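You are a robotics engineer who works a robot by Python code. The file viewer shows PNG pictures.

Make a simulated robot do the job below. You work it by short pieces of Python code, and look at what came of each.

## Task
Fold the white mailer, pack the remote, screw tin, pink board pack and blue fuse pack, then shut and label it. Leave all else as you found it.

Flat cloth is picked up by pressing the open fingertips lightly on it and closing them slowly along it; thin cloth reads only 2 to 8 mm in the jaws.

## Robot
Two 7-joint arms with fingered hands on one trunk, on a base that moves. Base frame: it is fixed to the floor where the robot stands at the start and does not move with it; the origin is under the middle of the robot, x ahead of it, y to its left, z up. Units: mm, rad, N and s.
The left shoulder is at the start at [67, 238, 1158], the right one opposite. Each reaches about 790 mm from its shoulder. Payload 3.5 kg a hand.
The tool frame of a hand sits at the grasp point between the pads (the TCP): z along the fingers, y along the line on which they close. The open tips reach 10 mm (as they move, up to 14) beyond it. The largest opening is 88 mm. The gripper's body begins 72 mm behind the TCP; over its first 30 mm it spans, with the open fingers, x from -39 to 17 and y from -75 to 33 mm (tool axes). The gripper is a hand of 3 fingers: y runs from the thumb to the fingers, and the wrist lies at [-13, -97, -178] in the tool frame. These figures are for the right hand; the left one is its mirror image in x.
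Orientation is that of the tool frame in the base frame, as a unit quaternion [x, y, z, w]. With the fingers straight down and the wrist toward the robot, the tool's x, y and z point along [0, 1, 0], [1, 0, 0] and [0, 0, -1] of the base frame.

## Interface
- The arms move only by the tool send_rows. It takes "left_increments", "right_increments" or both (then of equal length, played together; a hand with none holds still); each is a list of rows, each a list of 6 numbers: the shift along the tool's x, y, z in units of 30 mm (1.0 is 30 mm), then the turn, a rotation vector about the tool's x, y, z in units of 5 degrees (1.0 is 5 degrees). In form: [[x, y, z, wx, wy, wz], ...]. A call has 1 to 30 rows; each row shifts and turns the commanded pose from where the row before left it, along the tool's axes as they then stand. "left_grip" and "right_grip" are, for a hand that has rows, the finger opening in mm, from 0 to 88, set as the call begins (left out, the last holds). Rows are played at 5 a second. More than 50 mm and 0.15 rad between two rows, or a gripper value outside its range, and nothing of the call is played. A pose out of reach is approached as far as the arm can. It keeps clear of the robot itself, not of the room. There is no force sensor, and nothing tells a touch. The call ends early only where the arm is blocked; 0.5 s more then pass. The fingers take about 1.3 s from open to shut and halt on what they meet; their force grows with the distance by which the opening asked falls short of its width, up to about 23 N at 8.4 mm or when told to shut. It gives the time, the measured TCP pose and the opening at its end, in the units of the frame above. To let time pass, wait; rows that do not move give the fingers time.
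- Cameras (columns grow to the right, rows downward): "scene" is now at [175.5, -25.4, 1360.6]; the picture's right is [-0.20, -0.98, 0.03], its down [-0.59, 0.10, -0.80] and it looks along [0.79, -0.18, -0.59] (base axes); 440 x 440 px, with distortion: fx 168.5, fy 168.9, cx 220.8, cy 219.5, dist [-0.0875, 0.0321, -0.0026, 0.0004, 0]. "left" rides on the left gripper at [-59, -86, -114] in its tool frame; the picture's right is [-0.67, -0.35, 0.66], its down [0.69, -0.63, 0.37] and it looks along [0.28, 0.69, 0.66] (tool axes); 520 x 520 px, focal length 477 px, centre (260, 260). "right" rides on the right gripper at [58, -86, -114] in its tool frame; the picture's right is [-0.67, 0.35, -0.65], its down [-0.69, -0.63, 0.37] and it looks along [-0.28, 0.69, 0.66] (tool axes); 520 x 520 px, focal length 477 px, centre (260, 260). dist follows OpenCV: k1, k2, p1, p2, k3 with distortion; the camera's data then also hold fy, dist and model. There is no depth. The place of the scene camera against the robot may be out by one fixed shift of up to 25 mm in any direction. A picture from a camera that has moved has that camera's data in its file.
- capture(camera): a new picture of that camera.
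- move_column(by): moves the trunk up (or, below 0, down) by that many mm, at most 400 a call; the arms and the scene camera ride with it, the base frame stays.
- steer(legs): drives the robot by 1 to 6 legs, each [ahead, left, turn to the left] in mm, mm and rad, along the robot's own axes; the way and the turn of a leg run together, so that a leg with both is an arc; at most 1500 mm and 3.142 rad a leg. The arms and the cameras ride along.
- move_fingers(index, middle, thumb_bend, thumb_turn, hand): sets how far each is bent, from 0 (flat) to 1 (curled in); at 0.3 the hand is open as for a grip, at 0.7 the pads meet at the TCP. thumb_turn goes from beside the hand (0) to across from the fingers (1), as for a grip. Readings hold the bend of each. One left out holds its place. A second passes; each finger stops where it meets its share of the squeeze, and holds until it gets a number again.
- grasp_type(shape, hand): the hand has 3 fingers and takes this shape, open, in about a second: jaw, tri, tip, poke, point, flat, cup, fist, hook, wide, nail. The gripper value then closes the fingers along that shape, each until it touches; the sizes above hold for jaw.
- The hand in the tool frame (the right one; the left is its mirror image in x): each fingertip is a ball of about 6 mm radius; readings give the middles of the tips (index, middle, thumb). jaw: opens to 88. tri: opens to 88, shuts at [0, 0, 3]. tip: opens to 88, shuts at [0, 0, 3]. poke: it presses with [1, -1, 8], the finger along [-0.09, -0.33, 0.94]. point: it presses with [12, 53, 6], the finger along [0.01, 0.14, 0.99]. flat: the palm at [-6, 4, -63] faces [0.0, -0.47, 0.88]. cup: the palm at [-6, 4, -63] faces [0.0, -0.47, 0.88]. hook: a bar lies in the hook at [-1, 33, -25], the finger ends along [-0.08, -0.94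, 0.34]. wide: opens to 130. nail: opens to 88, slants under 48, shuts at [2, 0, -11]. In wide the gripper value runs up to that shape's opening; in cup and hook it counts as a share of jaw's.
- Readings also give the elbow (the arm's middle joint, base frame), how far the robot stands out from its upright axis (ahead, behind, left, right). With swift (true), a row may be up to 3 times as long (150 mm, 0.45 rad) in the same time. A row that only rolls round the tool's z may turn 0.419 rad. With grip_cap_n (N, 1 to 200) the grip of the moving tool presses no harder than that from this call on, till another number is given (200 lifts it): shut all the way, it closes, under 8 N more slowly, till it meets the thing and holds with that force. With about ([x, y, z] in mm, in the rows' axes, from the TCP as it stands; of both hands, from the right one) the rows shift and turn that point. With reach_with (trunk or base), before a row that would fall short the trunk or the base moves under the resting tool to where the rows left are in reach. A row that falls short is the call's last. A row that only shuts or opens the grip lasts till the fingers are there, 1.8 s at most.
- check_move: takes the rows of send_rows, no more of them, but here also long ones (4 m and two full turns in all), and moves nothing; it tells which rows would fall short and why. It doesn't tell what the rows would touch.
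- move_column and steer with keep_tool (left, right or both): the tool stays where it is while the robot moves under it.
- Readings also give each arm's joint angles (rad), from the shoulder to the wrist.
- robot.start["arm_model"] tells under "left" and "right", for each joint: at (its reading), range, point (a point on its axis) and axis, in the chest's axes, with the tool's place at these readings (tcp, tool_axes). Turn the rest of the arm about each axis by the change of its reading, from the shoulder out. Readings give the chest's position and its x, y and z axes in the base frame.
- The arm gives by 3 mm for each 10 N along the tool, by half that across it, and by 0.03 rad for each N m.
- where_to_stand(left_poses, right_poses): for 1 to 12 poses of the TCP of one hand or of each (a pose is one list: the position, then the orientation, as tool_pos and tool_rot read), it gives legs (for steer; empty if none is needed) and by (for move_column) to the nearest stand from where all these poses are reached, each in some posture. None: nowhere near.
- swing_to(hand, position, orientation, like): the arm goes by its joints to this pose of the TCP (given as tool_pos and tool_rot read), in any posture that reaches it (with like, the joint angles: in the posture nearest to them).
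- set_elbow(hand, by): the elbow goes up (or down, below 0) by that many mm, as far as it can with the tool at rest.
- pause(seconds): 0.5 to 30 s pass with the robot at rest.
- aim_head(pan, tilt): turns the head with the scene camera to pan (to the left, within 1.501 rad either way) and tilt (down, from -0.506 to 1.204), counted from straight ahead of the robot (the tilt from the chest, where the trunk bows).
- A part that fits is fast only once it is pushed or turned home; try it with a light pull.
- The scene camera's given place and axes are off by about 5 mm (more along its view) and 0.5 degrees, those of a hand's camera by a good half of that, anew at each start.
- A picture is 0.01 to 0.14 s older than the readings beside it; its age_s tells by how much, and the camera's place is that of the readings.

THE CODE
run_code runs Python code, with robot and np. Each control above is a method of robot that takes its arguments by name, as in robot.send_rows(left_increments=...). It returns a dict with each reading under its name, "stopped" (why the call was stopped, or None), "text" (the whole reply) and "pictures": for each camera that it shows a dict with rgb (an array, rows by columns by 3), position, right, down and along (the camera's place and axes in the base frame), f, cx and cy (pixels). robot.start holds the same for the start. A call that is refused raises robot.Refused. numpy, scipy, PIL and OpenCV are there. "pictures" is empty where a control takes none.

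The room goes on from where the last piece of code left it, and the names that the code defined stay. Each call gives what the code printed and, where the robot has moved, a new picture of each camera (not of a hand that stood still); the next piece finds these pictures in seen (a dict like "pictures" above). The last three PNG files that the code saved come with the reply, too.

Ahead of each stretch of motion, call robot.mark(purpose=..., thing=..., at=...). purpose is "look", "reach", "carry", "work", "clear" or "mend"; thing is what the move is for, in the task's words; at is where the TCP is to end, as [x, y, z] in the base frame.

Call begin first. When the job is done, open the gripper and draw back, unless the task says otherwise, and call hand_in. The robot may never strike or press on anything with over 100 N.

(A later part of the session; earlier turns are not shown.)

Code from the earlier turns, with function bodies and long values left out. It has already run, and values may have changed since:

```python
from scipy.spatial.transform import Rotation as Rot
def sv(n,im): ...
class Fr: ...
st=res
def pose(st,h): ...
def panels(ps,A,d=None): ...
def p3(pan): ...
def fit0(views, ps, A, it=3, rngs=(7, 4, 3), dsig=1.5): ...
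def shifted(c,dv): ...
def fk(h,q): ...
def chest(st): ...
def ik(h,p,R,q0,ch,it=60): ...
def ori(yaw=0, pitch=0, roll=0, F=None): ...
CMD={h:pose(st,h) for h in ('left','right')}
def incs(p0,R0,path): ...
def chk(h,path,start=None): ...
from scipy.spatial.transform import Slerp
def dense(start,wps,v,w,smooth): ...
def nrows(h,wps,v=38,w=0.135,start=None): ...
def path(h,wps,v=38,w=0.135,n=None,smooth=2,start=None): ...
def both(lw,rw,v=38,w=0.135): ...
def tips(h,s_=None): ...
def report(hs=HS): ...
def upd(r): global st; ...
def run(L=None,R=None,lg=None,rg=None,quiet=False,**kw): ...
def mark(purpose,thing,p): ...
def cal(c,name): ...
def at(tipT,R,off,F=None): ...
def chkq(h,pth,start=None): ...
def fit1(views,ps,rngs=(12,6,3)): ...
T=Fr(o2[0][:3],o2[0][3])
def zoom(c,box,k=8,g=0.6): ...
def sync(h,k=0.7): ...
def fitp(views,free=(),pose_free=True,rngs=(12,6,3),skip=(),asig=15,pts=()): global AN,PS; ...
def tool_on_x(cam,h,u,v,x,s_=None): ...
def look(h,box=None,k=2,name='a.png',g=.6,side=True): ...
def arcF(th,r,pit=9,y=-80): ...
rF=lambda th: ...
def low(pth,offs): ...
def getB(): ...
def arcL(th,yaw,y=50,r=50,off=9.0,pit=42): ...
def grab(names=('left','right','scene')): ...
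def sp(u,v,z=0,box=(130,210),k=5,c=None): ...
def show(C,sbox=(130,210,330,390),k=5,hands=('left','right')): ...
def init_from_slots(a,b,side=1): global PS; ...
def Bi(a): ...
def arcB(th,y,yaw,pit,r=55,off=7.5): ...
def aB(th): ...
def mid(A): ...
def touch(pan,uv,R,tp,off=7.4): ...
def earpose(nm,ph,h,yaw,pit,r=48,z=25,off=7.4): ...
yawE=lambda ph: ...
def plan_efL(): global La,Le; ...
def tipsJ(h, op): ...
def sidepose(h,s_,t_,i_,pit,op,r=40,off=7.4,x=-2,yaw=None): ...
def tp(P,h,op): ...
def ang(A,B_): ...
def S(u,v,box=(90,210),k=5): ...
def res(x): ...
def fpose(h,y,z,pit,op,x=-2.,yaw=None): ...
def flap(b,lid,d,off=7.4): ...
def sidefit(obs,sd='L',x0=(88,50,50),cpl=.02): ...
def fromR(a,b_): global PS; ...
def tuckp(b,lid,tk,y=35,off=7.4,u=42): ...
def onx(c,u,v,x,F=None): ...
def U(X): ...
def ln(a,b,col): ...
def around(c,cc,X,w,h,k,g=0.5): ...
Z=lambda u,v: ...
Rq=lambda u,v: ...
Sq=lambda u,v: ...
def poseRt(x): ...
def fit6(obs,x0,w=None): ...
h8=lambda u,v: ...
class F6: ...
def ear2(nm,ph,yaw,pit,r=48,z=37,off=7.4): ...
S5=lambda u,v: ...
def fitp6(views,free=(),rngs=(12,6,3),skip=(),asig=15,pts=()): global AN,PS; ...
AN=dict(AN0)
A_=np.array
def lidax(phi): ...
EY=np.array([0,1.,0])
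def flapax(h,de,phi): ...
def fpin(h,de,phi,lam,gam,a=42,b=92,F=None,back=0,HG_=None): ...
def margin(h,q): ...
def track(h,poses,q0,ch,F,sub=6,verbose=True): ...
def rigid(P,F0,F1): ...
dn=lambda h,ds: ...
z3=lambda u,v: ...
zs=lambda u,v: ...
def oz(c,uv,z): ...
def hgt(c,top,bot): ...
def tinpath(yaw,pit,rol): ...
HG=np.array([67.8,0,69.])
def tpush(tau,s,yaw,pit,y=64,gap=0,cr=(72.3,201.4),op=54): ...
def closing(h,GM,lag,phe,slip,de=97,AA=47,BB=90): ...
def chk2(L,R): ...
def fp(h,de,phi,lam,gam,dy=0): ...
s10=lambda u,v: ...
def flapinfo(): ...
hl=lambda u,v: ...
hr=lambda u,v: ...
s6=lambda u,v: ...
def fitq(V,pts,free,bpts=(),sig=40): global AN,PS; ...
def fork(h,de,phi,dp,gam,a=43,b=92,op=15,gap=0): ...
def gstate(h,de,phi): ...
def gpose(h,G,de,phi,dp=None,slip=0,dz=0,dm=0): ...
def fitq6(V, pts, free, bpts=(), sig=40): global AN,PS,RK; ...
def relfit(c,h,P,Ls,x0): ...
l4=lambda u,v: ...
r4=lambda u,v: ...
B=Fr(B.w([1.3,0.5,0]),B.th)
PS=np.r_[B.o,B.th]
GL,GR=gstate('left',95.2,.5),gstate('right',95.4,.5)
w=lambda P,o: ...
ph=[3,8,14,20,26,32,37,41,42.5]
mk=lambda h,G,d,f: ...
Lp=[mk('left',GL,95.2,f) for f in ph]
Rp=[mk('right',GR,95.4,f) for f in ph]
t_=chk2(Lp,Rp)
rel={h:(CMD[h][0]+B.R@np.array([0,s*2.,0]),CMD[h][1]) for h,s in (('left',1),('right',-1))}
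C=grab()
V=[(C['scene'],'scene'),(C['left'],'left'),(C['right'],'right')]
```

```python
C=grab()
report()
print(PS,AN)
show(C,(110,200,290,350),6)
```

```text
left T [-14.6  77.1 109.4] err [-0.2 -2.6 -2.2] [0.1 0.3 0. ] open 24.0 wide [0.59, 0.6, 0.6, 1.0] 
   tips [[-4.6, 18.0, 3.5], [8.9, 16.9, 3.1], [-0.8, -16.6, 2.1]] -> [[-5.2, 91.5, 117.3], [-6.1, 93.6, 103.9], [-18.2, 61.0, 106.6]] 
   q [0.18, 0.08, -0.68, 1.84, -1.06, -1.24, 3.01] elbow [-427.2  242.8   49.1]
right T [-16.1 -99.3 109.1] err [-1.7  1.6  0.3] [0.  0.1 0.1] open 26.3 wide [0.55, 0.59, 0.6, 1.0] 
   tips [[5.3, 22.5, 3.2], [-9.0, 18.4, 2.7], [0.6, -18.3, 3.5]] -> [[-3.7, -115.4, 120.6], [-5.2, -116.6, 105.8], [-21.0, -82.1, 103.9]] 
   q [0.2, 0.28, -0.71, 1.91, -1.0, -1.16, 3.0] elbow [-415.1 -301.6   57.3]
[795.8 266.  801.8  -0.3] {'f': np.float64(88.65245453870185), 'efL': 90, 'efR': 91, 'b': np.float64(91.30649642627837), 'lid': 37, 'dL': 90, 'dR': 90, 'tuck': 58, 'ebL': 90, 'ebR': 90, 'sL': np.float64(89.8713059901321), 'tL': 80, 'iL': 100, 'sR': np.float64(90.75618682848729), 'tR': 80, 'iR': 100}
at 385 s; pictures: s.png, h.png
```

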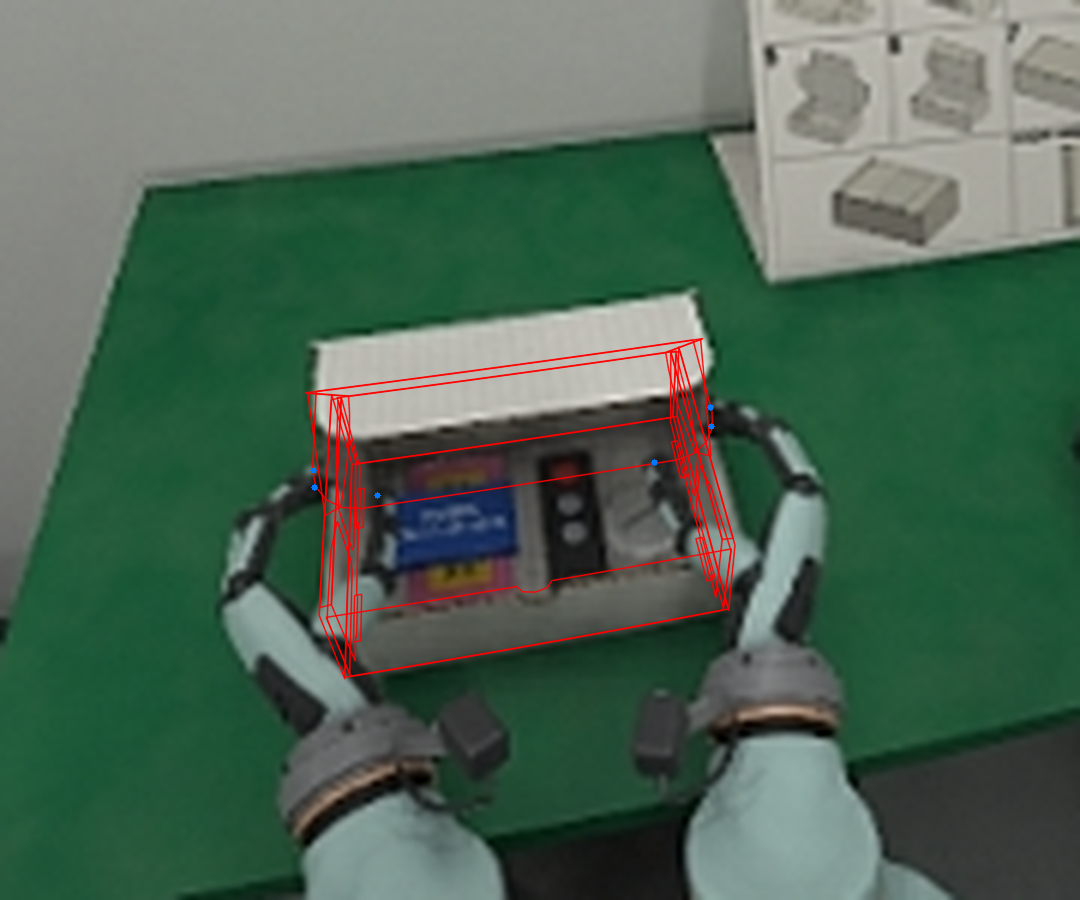

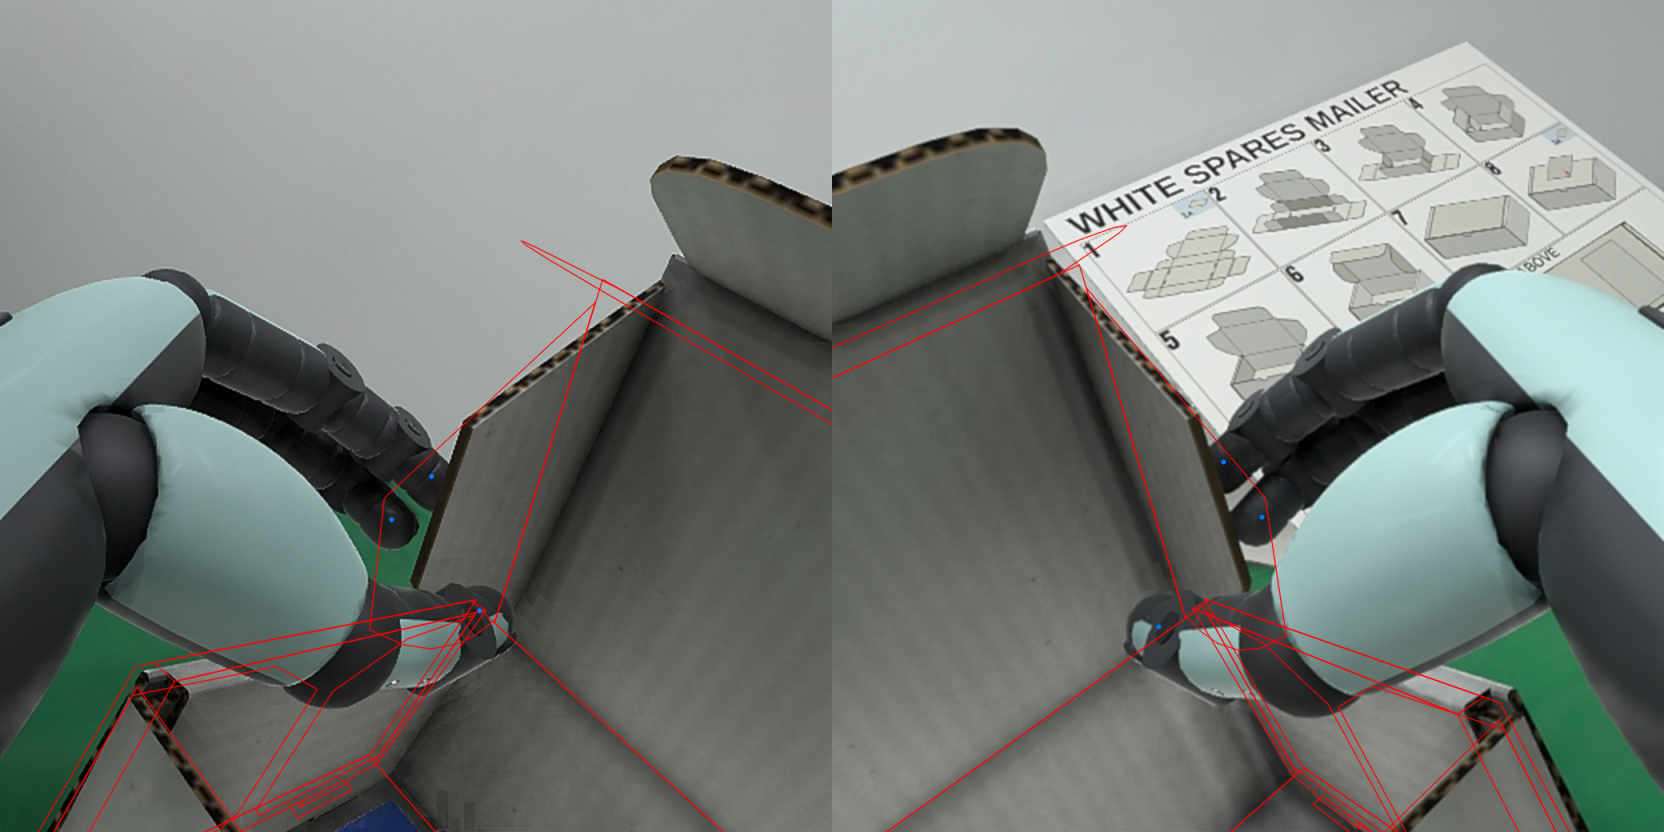

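```python
import inspect
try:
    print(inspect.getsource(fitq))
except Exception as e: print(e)
P=panels(PS,AN)
print(type(P), list(P.keys()) if isinstance(P,dict) else len(P))
for k in ['lid','dL','dR','tuck']:
    print(k, np.round([B.inv(p) if hasattr(B,'inv') else p for p in P[k]],1).tolist())
print([a for a in dir(B) if not a.startswith('_')])
print(hl(678,255),hr(1042,232),s6(313,343))
print(type(V),len(V),type(V[0]))
```

```text
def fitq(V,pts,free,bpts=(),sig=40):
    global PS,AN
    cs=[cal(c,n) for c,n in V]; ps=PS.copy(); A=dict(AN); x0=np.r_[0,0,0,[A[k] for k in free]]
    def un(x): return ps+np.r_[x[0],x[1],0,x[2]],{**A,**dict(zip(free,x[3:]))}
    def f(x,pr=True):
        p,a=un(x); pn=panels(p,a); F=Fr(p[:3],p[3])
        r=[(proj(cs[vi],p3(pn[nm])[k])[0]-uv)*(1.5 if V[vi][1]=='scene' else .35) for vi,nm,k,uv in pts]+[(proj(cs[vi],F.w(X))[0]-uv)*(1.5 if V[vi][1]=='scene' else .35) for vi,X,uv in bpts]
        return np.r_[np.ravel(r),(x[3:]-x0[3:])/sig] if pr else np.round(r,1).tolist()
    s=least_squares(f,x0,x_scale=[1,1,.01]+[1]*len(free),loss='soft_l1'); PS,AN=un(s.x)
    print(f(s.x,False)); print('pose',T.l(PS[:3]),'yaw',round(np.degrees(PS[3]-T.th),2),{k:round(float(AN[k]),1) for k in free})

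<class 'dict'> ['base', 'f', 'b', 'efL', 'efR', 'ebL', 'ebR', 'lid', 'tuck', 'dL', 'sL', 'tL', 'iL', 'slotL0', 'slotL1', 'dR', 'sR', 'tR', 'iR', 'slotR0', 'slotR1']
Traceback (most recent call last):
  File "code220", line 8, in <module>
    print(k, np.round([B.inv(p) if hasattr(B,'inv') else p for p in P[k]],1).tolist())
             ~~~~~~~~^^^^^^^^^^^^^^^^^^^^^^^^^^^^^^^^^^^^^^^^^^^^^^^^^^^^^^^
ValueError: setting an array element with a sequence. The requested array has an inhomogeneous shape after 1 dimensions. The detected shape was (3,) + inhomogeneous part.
at 385 s; pictures: none, as the robot has not moved
```

```python
P=panels(PS,AN)
for k in ['lid','dL','dR','tuck']:
    print(k, np.round([B.l(p) for p in p3(P[k])],1).tolist())
print(hl(678,255),hr(1042,232),s6(313,343))
V=[(C['scene'],'scene'),(C['left'],'left'),(C['right'],'right')]
pts=[(1,'lid',2,hl(678,255)),(2,'lid',1,hr(1042,232)),(0,'lid',2,s6(311,343)),(0,'lid',1,s6(697,289)),
     (1,'dL',6,hl(467,424)),(1,'dL',5,hl(415,582)),(2,'dR',6,hr(1195,417)),(2,'dR',5,hr(1246,584)),(1,'dL',7,hl(663,285)),(2,'dR',7,hr(1052,262))]
bp=[(1,[-67,108,70],hl(140,673)),(2,[-67,-108,70],hr(1515,703))]
AN['lid']=24
PS0=PS.copy()
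fitq(V,pts,['lid','dL','dR'],bp)
show(C,(110,200,290,350),6)
```

```text
lid [[67.7, -97.2, 68.9], [-14.4, -97.2, 172.9], [-14.4, 97.2, 172.9], [67.7, 97.2, 68.9]]
dL [[66.5, 97.2, 70.5], [57.7, 97.2, 65.5], [46.5, 97.2, 63.6], [28.8, 97.2, 64.9], [8.1, 97.2, 70.2], [-15.1, 97.2, 78.7], [-44.1, 97.2, 115.3], [-10.8, 97.2, 168.4]]
dR [[66.5, -97.2, 70.5], [57.7, -97.2, 65.5], [46.5, -97.2, 63.6], [28.8, -97.2, 64.9], [8.1, -97.2, 70.2], [-15.1, -97.2, 78.7], [-44.1, -97.2, 115.3], [-10.8, -97.2, 168.4]]
tuck [[-14.4, -92.2, 172.9], [-55.7, -92.2, 168.3], [-64.0, -90.5, 167.4], [-71.1, -85.7, 166.6], [-75.9, -78.6, 166.1], [-77.5, -70.2, 165.9], [-77.5, 70.2, 165.9], [-75.9, 78.6, 166.1], [-71.1, 85.7, 166.6], [-64.0, 90.5, 167.4], [-55.7, 92.2, 168.3], [-14.4, 92.2, 172.9]]
[423.6 159.2] [131.1 144.8] [161.8 256.8]
[[-1.8, 0.1], [0.5, -0.7], [-0.9, 0.1], [0.8, 1.2], [0.3, -0.4], [-0.4, 0.4], [-0.9, -0.9], [0.2, -0.2], [-0.8, -1.5], [0.3, -2.2], [1.2, -0.6], [-0.3, -3.5]]
pose [ 11.  -14.6   0. ] yaw 0.0 {'lid': 26.3, 'dL': 89.9, 'dR': 94.2}
at 385 s; pictures: s.png, h.png
```

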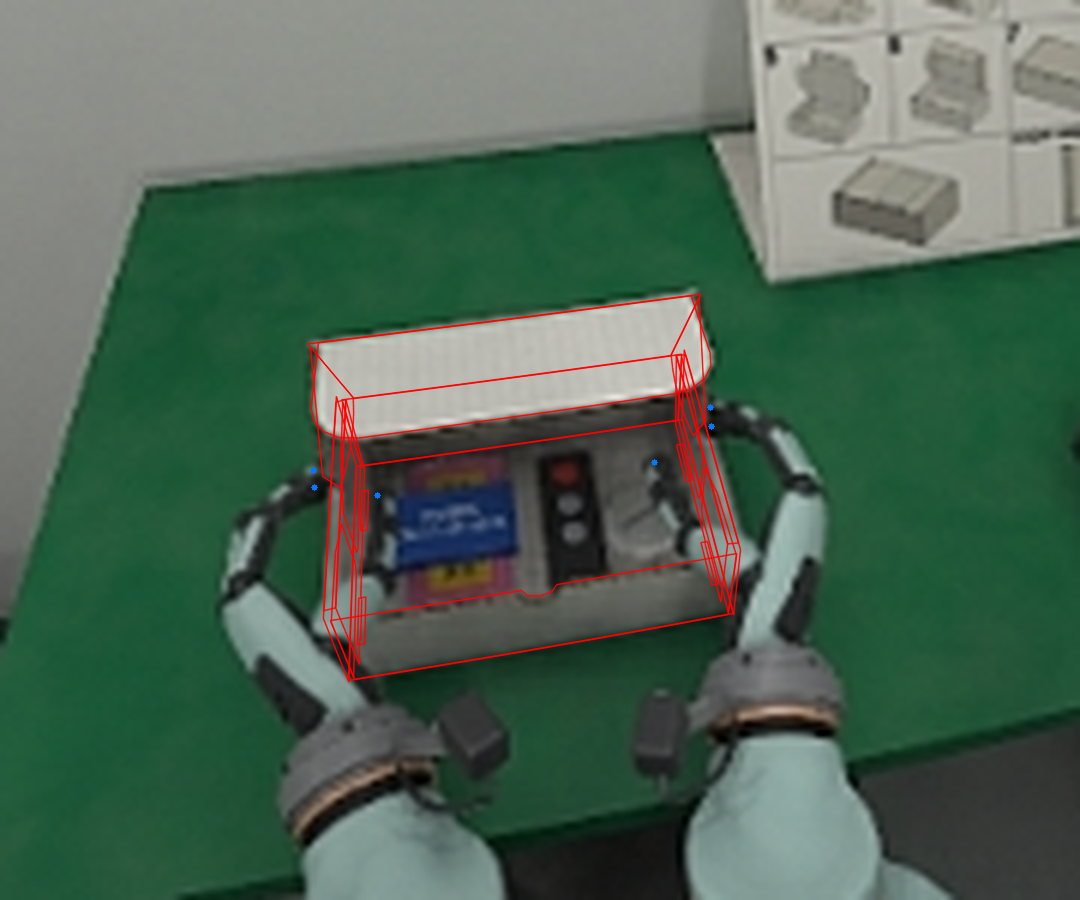

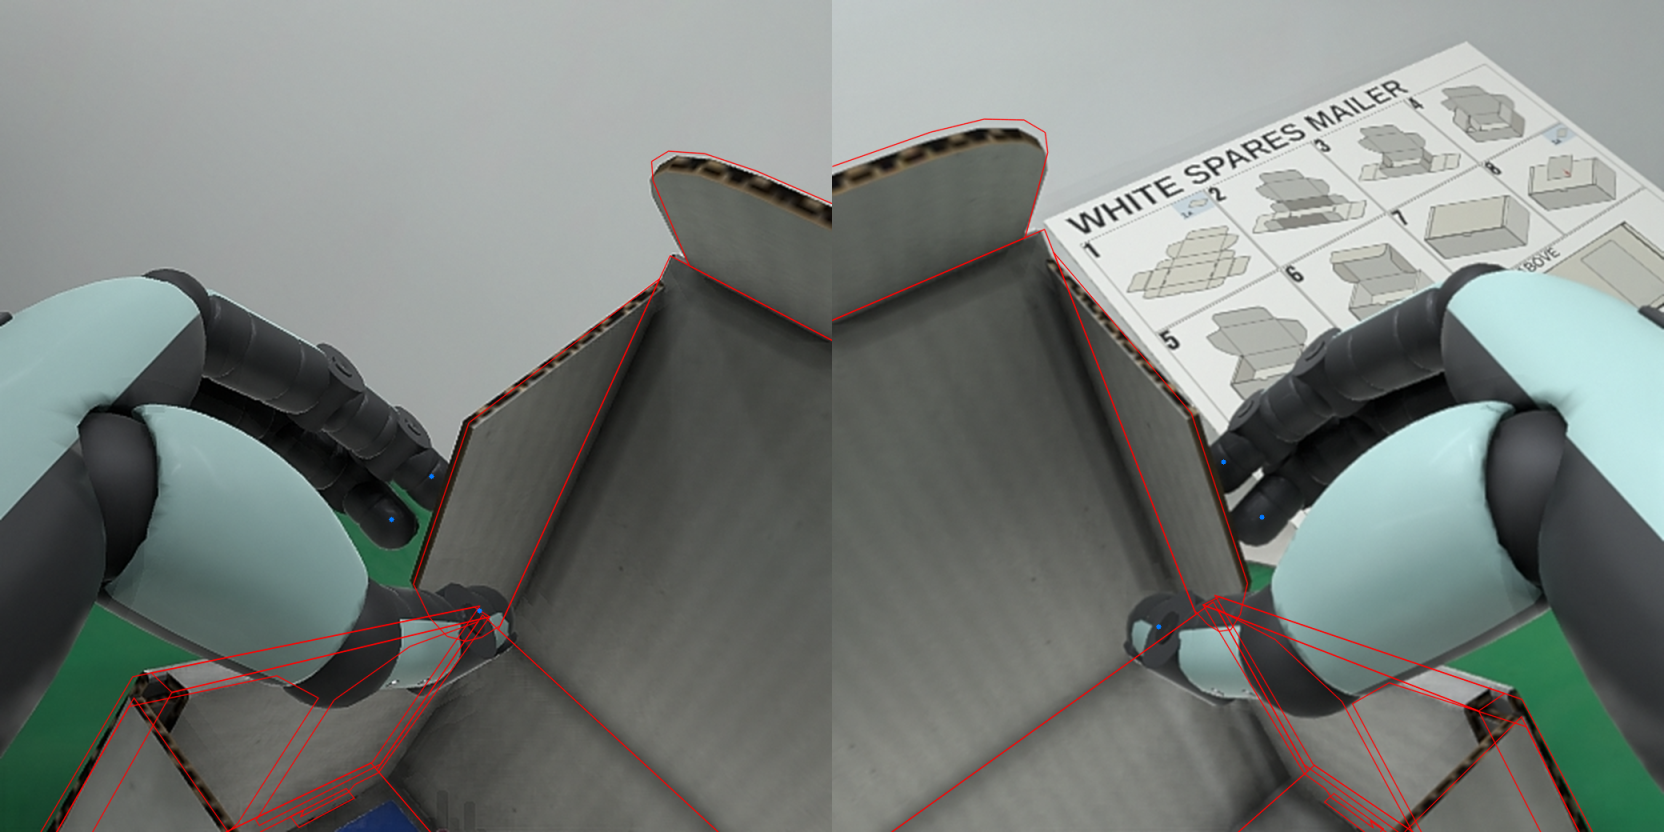

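```python
B=getB() if callable(getB) else B
print(T.l(PS[:3]), type(B))
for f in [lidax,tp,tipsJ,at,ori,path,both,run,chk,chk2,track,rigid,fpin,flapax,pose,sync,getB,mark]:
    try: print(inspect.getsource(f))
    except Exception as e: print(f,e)
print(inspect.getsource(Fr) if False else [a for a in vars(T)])
for h in ('left','right'):
    p,R=CMD[h]
    print(h,B.l(p).round(1)); 
    print(np.round(B.R.T@(R.as_matrix() if hasattr(R,'as_matrix') else R),2) if hasattr(B,'R') else R)
    print('cam',B.l(A_(C[h]['position'])).round(0))
```

```text
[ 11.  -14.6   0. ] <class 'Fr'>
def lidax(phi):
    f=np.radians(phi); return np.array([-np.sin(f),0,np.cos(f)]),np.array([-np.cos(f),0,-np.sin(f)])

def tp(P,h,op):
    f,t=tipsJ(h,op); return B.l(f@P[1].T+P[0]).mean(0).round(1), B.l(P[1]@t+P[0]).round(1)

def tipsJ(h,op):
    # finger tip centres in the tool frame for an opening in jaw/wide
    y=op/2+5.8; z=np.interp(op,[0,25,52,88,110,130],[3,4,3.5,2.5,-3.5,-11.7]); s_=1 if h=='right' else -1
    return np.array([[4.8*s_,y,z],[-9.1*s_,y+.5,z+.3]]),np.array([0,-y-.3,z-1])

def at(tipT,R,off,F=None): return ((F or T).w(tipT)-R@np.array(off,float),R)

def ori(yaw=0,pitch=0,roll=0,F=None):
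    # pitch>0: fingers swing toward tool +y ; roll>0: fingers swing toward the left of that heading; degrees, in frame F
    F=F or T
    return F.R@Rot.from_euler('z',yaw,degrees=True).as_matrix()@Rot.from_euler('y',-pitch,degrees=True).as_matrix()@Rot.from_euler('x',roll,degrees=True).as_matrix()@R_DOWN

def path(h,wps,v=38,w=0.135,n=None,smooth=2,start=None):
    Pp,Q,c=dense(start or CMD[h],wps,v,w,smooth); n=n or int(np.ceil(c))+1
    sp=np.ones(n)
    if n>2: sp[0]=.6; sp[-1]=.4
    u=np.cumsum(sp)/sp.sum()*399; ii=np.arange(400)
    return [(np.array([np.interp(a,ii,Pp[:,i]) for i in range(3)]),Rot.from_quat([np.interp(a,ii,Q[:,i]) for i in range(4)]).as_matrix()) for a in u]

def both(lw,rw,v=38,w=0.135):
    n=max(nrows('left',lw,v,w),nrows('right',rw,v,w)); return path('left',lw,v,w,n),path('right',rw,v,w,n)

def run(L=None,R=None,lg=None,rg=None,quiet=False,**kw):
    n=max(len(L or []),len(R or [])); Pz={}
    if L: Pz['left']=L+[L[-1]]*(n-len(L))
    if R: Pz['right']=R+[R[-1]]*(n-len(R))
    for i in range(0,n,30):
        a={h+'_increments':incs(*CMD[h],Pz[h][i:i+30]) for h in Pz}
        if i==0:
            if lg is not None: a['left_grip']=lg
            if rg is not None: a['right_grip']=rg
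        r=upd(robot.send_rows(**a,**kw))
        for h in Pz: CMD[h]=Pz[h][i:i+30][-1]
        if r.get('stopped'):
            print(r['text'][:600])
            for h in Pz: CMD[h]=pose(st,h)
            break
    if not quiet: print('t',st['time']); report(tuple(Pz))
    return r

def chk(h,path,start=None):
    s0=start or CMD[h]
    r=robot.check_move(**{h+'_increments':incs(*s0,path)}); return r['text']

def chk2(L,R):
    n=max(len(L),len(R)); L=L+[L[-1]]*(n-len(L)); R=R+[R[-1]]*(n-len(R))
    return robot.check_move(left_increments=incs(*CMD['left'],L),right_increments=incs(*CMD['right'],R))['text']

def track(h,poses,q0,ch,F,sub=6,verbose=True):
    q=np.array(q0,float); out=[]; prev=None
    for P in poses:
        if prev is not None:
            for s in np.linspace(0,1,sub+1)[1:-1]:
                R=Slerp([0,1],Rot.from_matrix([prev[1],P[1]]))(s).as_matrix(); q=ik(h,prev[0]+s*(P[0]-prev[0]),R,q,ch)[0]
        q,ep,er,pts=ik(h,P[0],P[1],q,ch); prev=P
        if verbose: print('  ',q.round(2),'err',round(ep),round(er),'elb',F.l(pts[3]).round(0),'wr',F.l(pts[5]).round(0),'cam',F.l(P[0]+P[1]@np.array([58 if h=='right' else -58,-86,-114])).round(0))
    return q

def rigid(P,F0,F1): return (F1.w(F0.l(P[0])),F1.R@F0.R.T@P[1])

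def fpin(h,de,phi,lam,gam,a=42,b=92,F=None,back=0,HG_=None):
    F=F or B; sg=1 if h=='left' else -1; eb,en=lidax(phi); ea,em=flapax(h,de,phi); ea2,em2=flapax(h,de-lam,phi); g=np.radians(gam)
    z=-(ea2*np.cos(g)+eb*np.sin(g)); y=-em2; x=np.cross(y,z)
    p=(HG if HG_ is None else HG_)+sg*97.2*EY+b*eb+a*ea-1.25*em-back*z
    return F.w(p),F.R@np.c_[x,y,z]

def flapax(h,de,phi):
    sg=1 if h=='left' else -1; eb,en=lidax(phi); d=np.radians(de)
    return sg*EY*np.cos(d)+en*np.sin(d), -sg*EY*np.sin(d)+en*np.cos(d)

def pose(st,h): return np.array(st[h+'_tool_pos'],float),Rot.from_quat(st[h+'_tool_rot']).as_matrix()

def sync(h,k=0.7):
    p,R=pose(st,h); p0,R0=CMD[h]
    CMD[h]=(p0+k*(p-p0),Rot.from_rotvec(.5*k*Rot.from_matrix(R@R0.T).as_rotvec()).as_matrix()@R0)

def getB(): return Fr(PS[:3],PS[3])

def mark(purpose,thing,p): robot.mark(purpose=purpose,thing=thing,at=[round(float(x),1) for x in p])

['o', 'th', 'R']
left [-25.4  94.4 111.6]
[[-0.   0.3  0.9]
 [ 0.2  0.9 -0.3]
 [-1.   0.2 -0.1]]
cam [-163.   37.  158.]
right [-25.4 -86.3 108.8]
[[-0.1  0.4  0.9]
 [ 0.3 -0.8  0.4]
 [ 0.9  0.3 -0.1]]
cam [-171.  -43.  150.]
at 385 s; pictures: none, as the robot has not moved
```

```python
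pL,RL=CMD['left']; pR,RR=CMD['right']
dB=lambda v:B.R@A_(v,float)
L=[(pL+dB([1,2.5,1]),RL),(pL+dB([7,3,10]),RL),(pL+dB([11.5,2.5,17]),RL)]
R_=[(pR+dB([0,2,0]),RR),(pR+dB([0,2.5,0]),RR),(pR+dB([0,2.5,0]),RR)]
print(chk2(L,R_))
mark('mend','white mailer lid (left dust flap)',L[-1][0])
r=run(L,R_,lg=30)
C=grab(); V=[(C['scene'],'scene'),(C['left'],'left'),(C['right'],'right')]
show(C,(110,200,290,350),6)
```

```text
every row is in reach
left fingertips at the last pose, as now bent (base frame): [[819.0, 367.0, 936.0], [820.0, 372.0, 922.0], [799.0, 344.0, 924.0]]
right fingertips at the last pose, as now bent (base frame): [[750.0, 174.0, 922.0], [749.0, 174.0, 908.0], [743.0, 210.0, 905.0]]
t 386.6
left T [ -2.8  80.  125.3] err [ 0.1 -2.3 -3.3] [0.1 0.3 0. ] open 31.4 wide [0.56, 0.57, 0.56, 1.0] 
   tips [[-4.7, 21.0, 2.1], [9.3, 21.0, 2.8], [0.4, -21.7, 2.1]] -> [[6.3, 97.6, 134.0], [6.8, 100.4, 120.3], [-8.2, 59.4, 120.3]] 
   q [0.22, 0.07, -0.65, 1.86, -1.01, -1.23, 2.94] elbow [-412.8  239.6   49.9]
right T [-15.2 -97.9 108.3] err [-0.8  0.6 -0.5] [0.  0.1 0.1] open 26.2 wide [0.56, 0.59, 0.6, 1.0] 
   tips [[5.4, 21.7, 2.6], [-9.0, 18.4, 2.7], [0.6, -18.3, 3.5]] -> [[-3.7, -113.5, 119.7], [-4.2, -115.1, 105.0], [-20.1, -80.7, 103.1]] 
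   q [0.18, 0.24, -0.68, 1.9, -1.05, -1.11, 2.97] elbow [-423.8 -294.5   52.2]
at 387 s; pictures: scene, left, s.png, h.png
```

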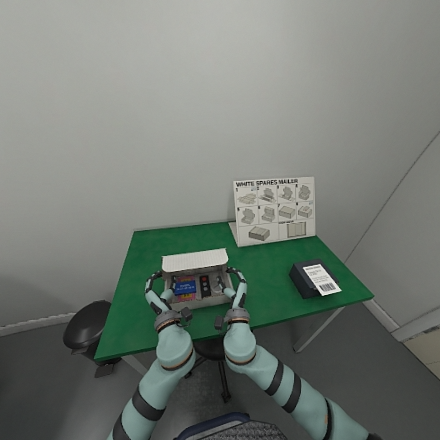

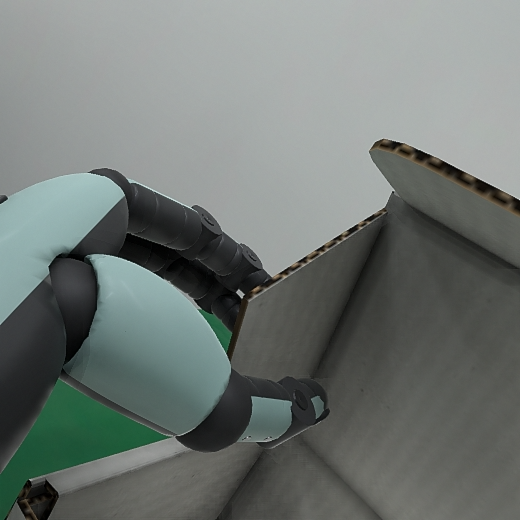

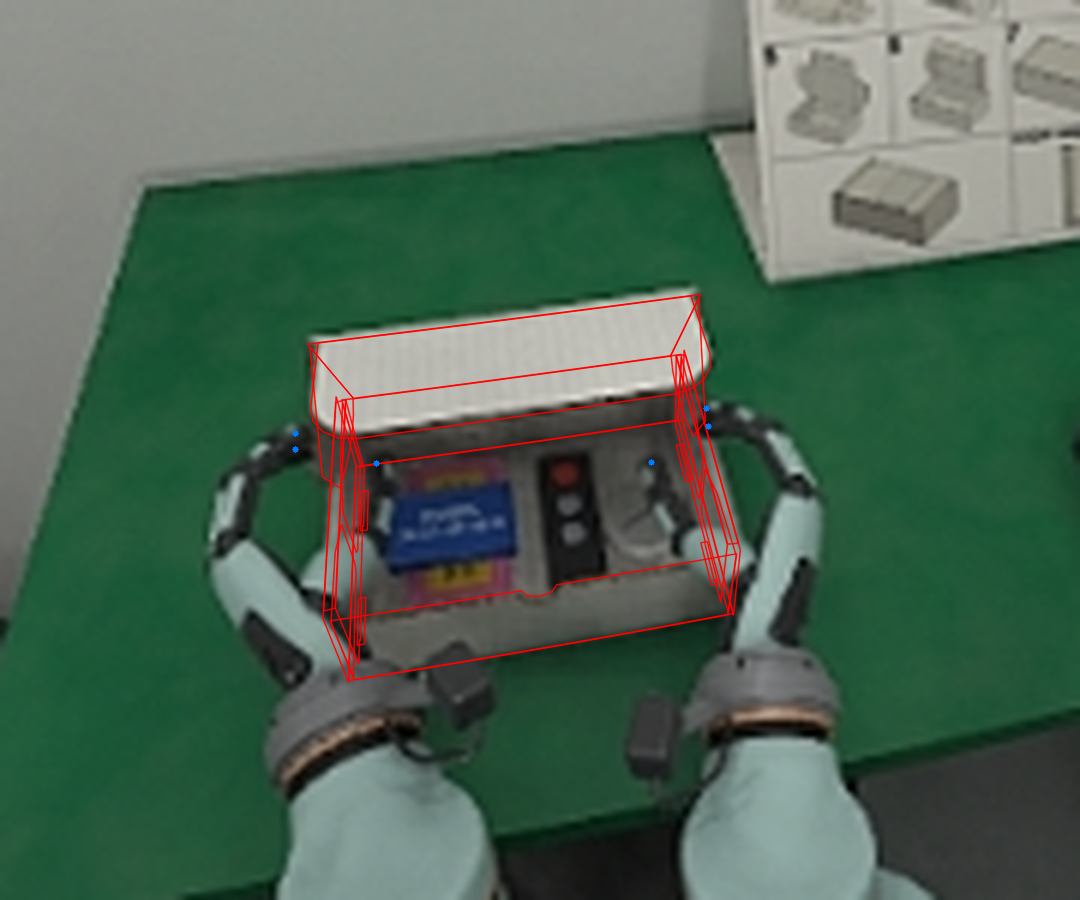

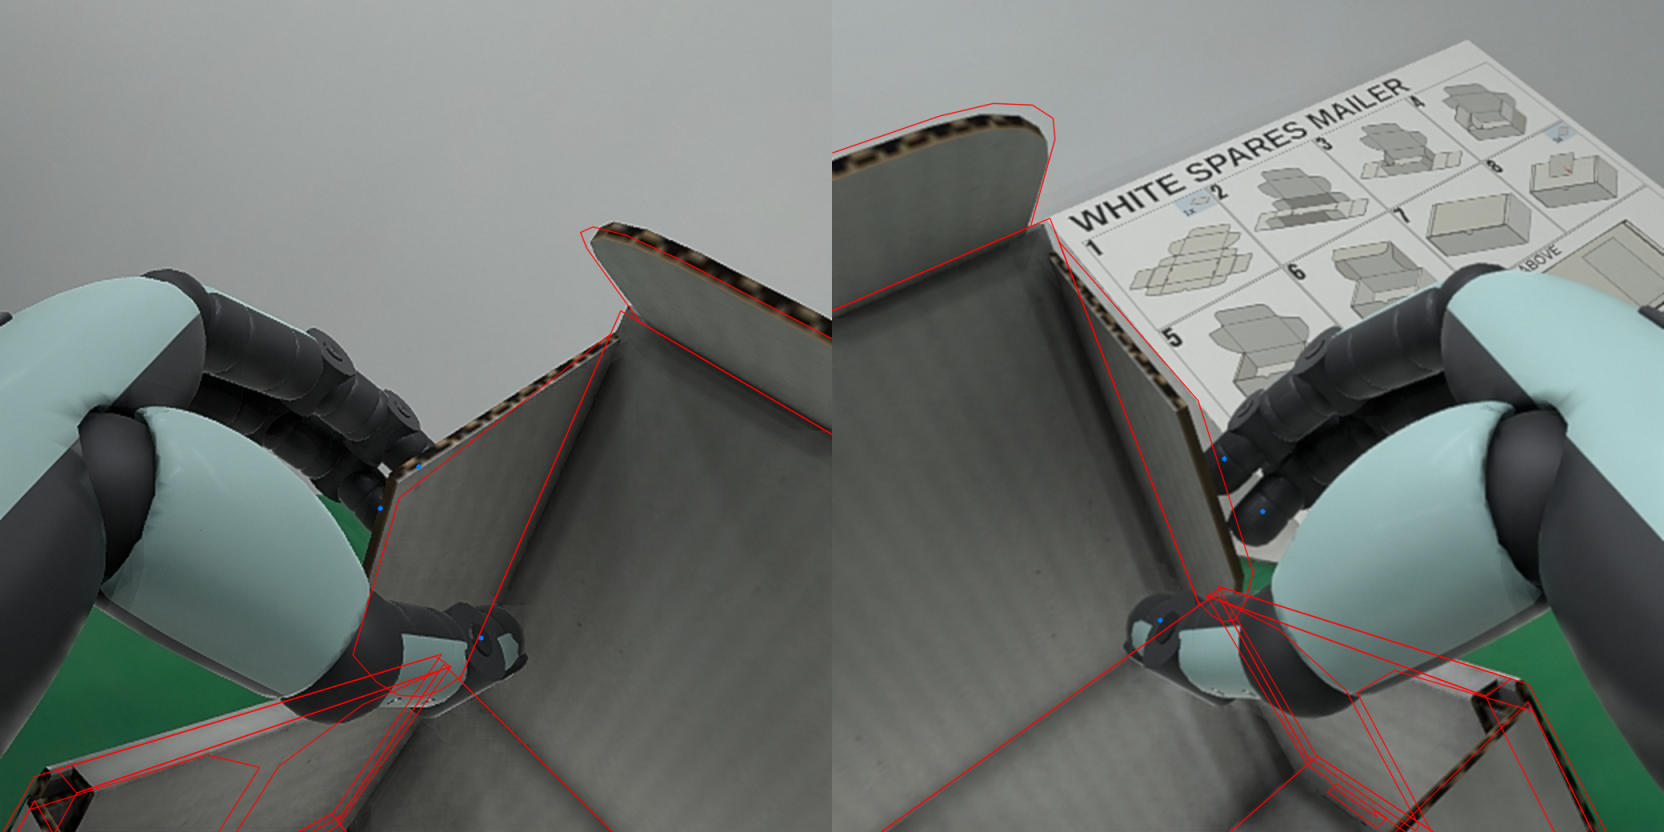

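```python
pts=[(1,'lid',2,hl(629,306)),(2,'lid',1,hr(1046,223)),(0,'lid',2,s6(309,340)),(0,'lid',1,s6(696,288)),
     (1,'dL',6,hl(393,474)),(2,'dR',6,hr(1184,404)),(2,'dR',5,hr(1238,584)),(1,'dL',7,hl(618,336)),(2,'dR',7,hr(1054,256))]
bp=[(1,[-67,108,70],hl(38,772)),(2,[-67,-108,70],hr(1523,686))]
fitq(V,pts,['lid','dL','dR'],bp)
B=getB()
def sidev(h):
    P=panels(PS,AN); return np.round([B.l(p) for p in p3(P['dL' if h=='left' else 'dR'])],1).tolist()
print(sidev('left')); print(sidev('right'))
print(B.l(CMD['left'][0]),B.l(CMD['right'][0]), tp(CMD['left'],'left',0))
sv('z.png',np.hstack([np.array(zoom(C['left'],(160,320,360,520),4)),np.array(zoom(C['right'],(160,320,360,520),4))]))
```

```text
[[-1.1, 0.2], [-0.1, -1.6], [-0.7, 0.2], [0.8, 0.6], [-0.5, 0.6], [-1.3, -1.1], [-0.0, -2.4], [-1.0, -1.4], [0.1, -3.7], [1.3, -0.5], [0.0, -2.8]]
pose [ 10.  -14.5   0. ] yaw 0.17 {'lid': 25.2, 'dL': 86.2, 'dR': 97.2}
[[66.8, 97.2, 70.7], [57.2, 97.9, 67.6], [45.8, 98.5, 68.1], [28.9, 99.4, 73.0], [9.7, 100.3, 82.4], [-11.3, 101.1, 95.4], [-32.1, 101.1, 137.2], [11.1, 97.2, 182.3]]
[[66.8, -97.2, 70.7], [57.3, -96.0, 67.6], [46.0, -94.7, 68.1], [29.1, -93.1, 73.1], [9.9, -91.4, 82.5], [-11.0, -89.8, 95.6], [-31.8, -89.8, 137.4], [11.1, -97.2, 182.3]]
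[-12.7  96.8 128.6] [-24.7 -83.9 108.8] (array([ -7.7, 101.8, 127.4]), array([-12.8,  90.5, 127.2]))
at 387 s; pictures: z.png
```

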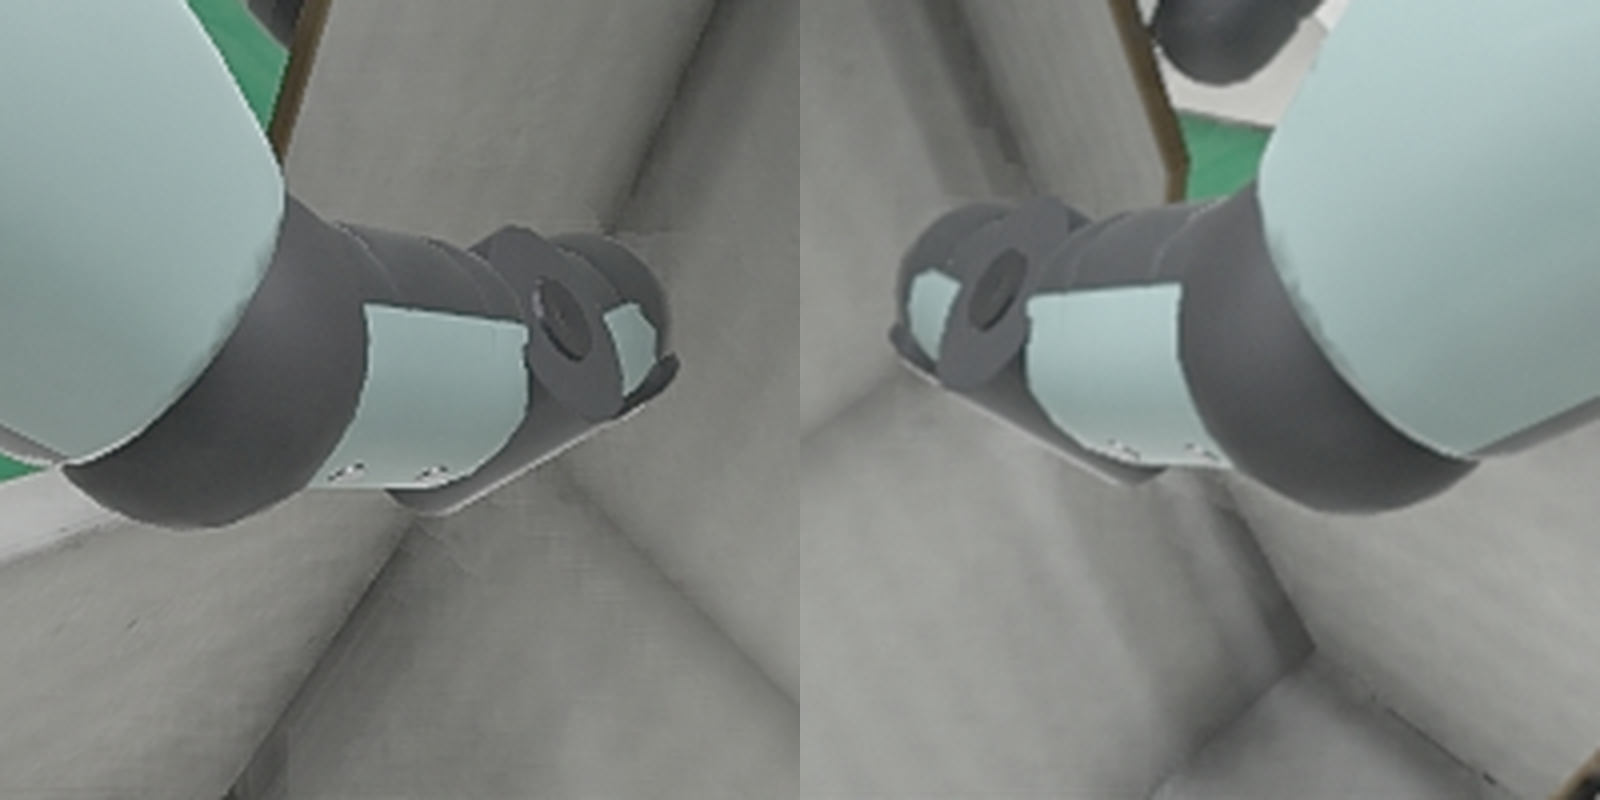

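```python
def tuckfr(phi,tau):
    eb,en=lidax(phi); cr=HG+132.5*eb; et,ei=lidax(phi+tau); return cr,et,-ei   # crease, dir to tip, outward normal
def balls(h,op=0):
    f,t=tipsJ(h,op); return np.vstack([f,t])
def tuckpath(seq,s0=46,y0=-15,yaw=20,pen=0.,F=None,start=None,h='right'):
    # seq: (phi,tau,pitch); rolling, non-slipping contact of the closed tips on the tuck's outer face
    F=F or B; bl=balls(h); out=[]; info=[]; seq=A_(seq,float)
    s=s0 if start is None else start; prev=None
    for i in range(len(seq)):
        subs=[seq[i]] if i==0 else [seq[i-1]+u*(seq[i]-seq[i-1]) for u in np.linspace(0,1,9)[1:]]
        for ph,ta,pi in subs:
            cr,et,no=tuckfr(ph,ta); R=F.R.T@ori(yaw,pi,0,F); o=bl@R.T; k=np.argmin(o@no); rel=ph+ta-pi
            if prev is not None:
                # s = tangential place of the TCP; keep the active ball's contact fixed up to rolling
                s=s+prev[0][k]-(o@et)[k]-6*np.radians(rel-prev[1])
            prev=(o@et,rel)
            p=cr+s*et+(7.25-pen-(o@no)[k])*no+y0*EY
        out.append((F.w(p),F.R@R)); info.append((ph,ta,pi,int(k),round(s,1),round(s+(o@et)[k],1),p.round(1).tolist(),(p+o[2]).round(0).tolist()))
    return out,info
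SEQ=[(42,59,22),(45,67,27),(48,76,32),(51,87,38),(54,98,44),(57,108,50),(61,110,53),(65,107,55),(68,104,55)]
TPa,info=tuckpath(SEQ,s0=44,y0=-15,yaw=20)
for i in info: print(i)
ch=chest(st)
pR,RR=CMD['right']
Rm=Slerp([0,1],Rot.from_matrix([RR,TPa[0][1]]))
W=[(pR+dB([-6,0,-11]),RR),(pR+dB([-45,-6,-4]),RR),(B.w([-112,-80,135]),Rm(.35).as_matrix()),(B.w([-100,-45,190]),Rm(.8).as_matrix()),(TPa[0][0]+dB([-4,0,14]),TPa[0][1])]
print(np.degrees(Rot.from_matrix(RR.T@TPa[0][1]).magnitude()))
q=track('right',W+TPa,st['right_joints'] if 'right_joints' in st else [v for k,v in st.items() if 'right' in k and 'joint' in k][0],ch,B)
print([k for k in st.keys()])
```

```text
(np.float64(42.0), np.float64(59.0), np.float64(22.0), 2, 44, np.float64(49.3), [-66.0, -15.0, 169.3], [-71.0, -17.0, 165.0])
(np.float64(45.0), np.float64(67.0), np.float64(27.0), 1, np.float64(43.0), np.float64(33.9), [-69.9, -15.0, 156.8], [-74.0, -17.0, 152.0])
(np.float64(48.0), np.float64(76.0), np.float64(32.0), 1, np.float64(41.6), np.float64(33.2), [-72.0, -15.0, 144.6], [-76.0, -16.0, 140.0])
(np.float64(51.0), np.float64(87.0), np.float64(38.0), 1, np.float64(39.8), np.float64(32.3), [-71.9, -15.0, 131.9], [-75.0, -16.0, 127.0])
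(np.float64(54.0), np.float64(98.0), np.float64(44.0), 1, np.float64(37.7), np.float64(31.5), [-70.1, -15.0, 120.5], [-73.0, -16.0, 115.0])
(np.float64(57.0), np.float64(108.0), np.float64(50.0), 1, np.float64(35.8), np.float64(30.8), [-67.6, -15.0, 110.6], [-70.0, -16.0, 105.0])
(np.float64(61.0), np.float64(110.0), np.float64(53.0), 1, np.float64(34.9), np.float64(30.5), [-69.2, -15.0, 101.2], [-71.0, -16.0, 95.0])
(np.float64(65.0), np.float64(107.0), np.float64(55.0), 1, np.float64(35.1), np.float64(30.6), [-72.8, -15.0, 92.5], [-75.0, -16.0, 86.0])
(np.float64(68.0), np.float64(104.0), np.float64(55.0), 1, np.float64(35.1), np.float64(30.6), [-75.5, -15.0, 86.1], [-77.0, -16.0, 80.0])
90.51688035560193
   [ 0.1  0.1 -0.6  1.9 -1.2 -1.   3. ] err 0 0 elb [-460. -255.   50.] wr [-232.  -81.   72.] cam [-174.  -41.  137.]
   [ 0.   0.2 -0.7  2.  -1.2 -1.   3. ] err 0 0 elb [-490. -272.   53.] wr [-271.  -87.   79.] cam [-213.  -47.  144.]
   [ 0.3  0.7 -1.   2.4 -0.5 -1.5  2.6] err 0 0 elb [-392. -402.  118.] wr [-308. -130.  153.] cam [-257.  -54.  181.]
   [ 0.1 -0.3 -0.3  2.5  0.3 -1.6  0.5] err 3 0 elb [-454. -114.   71.] wr [-262. -118.  284.] cam [-239.  -31.  254.]
   [ 0.4 -0.3 -0.3  2.3  0.4 -1.9  0.5] err 0 0 elb [-388. -107.   86.] wr [-213.  -80.  312.] cam [-205.   -2.  257.]
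   [ 0.3 -0.3 -0.3  2.3  0.3 -1.8  0.4] err 0 0 elb [-397. -109.   82.] wr [-209.  -80.  298.] cam [-201.   -2.  243.]
   [ 0.2 -0.3 -0.3  2.3  0.3 -1.6  0.3] err 0 0 elb [-429. -114.   74.] wr [-223.  -84.  271.] cam [-210.   -4.  219.]
   [ 0.1 -0.3 -0.4  2.3  0.2 -1.4  0.2] err 0 0 elb [-459. -120.   69.] wr [-233.  -87.  244.] cam [-217.   -6.  196.]
   [ 0.  -0.3 -0.4  2.3  0.2 -1.1  0.1] err 0 0 elb [-486. -130.   65.] wr [-242.  -91.  212.] cam [-221.   -8.  169.]
   [-0.1 -0.2 -0.4  2.2  0.2 -0.8 -0.1] err 0 0 elb [-504. -143.   62.] wr [-247.  -93.  181.] cam [-222.   -9.  143.]
   [-0.1 -0.2 -0.4  2.1  0.2 -0.6 -0.1] err 0 0 elb [-514. -159.   59.] wr [-250.  -95.  151.] cam [-221.   -9.  118.]
   [-0.1 -0.1 -0.4  2.1  0.1 -0.4 -0.2] err 0 0 elb [-521. -170.   58.] wr [-253.  -95.  131.] cam [-223.   -9.  101.]
   [-0.1 -0.1 -0.4  2.1  0.1 -0.3 -0.2] err 0 0 elb [-527. -178.   57.] wr [-258.  -96.  115.] cam [-227.   -9.   87.]
   [-0.1 -0.1 -0.4  2.1  0.1 -0.3 -0.2] err 0 0 elb [-530. -180.   58.] wr [-260.  -96.  109.] cam [-229.   -9.   81.]
['stopped', 'text', 'time', 'left_tool_pos', 'left_tool_rot', 'left_opening', 'left_shape', 'left_bend', 'left_fingertips', 'left_joint angles', 'left_elbow', 'right_tool_pos', 'right_tool_rot', 'right_opening', 'right_shape', 'right_bend', 'right_fingertips', 'right_joint angles', 'right_elbow', 'trunk travel left (down, up)', 'robot x, y, heading', 'stands out', 'chest position', 'chest axes', 'head pan, tilt', 'pictures', "left joints allow a turn about the tool's z of", "right joints allow a turn about the tool's z of"]
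at 387 s; pictures: none, as the robot has not moved
```

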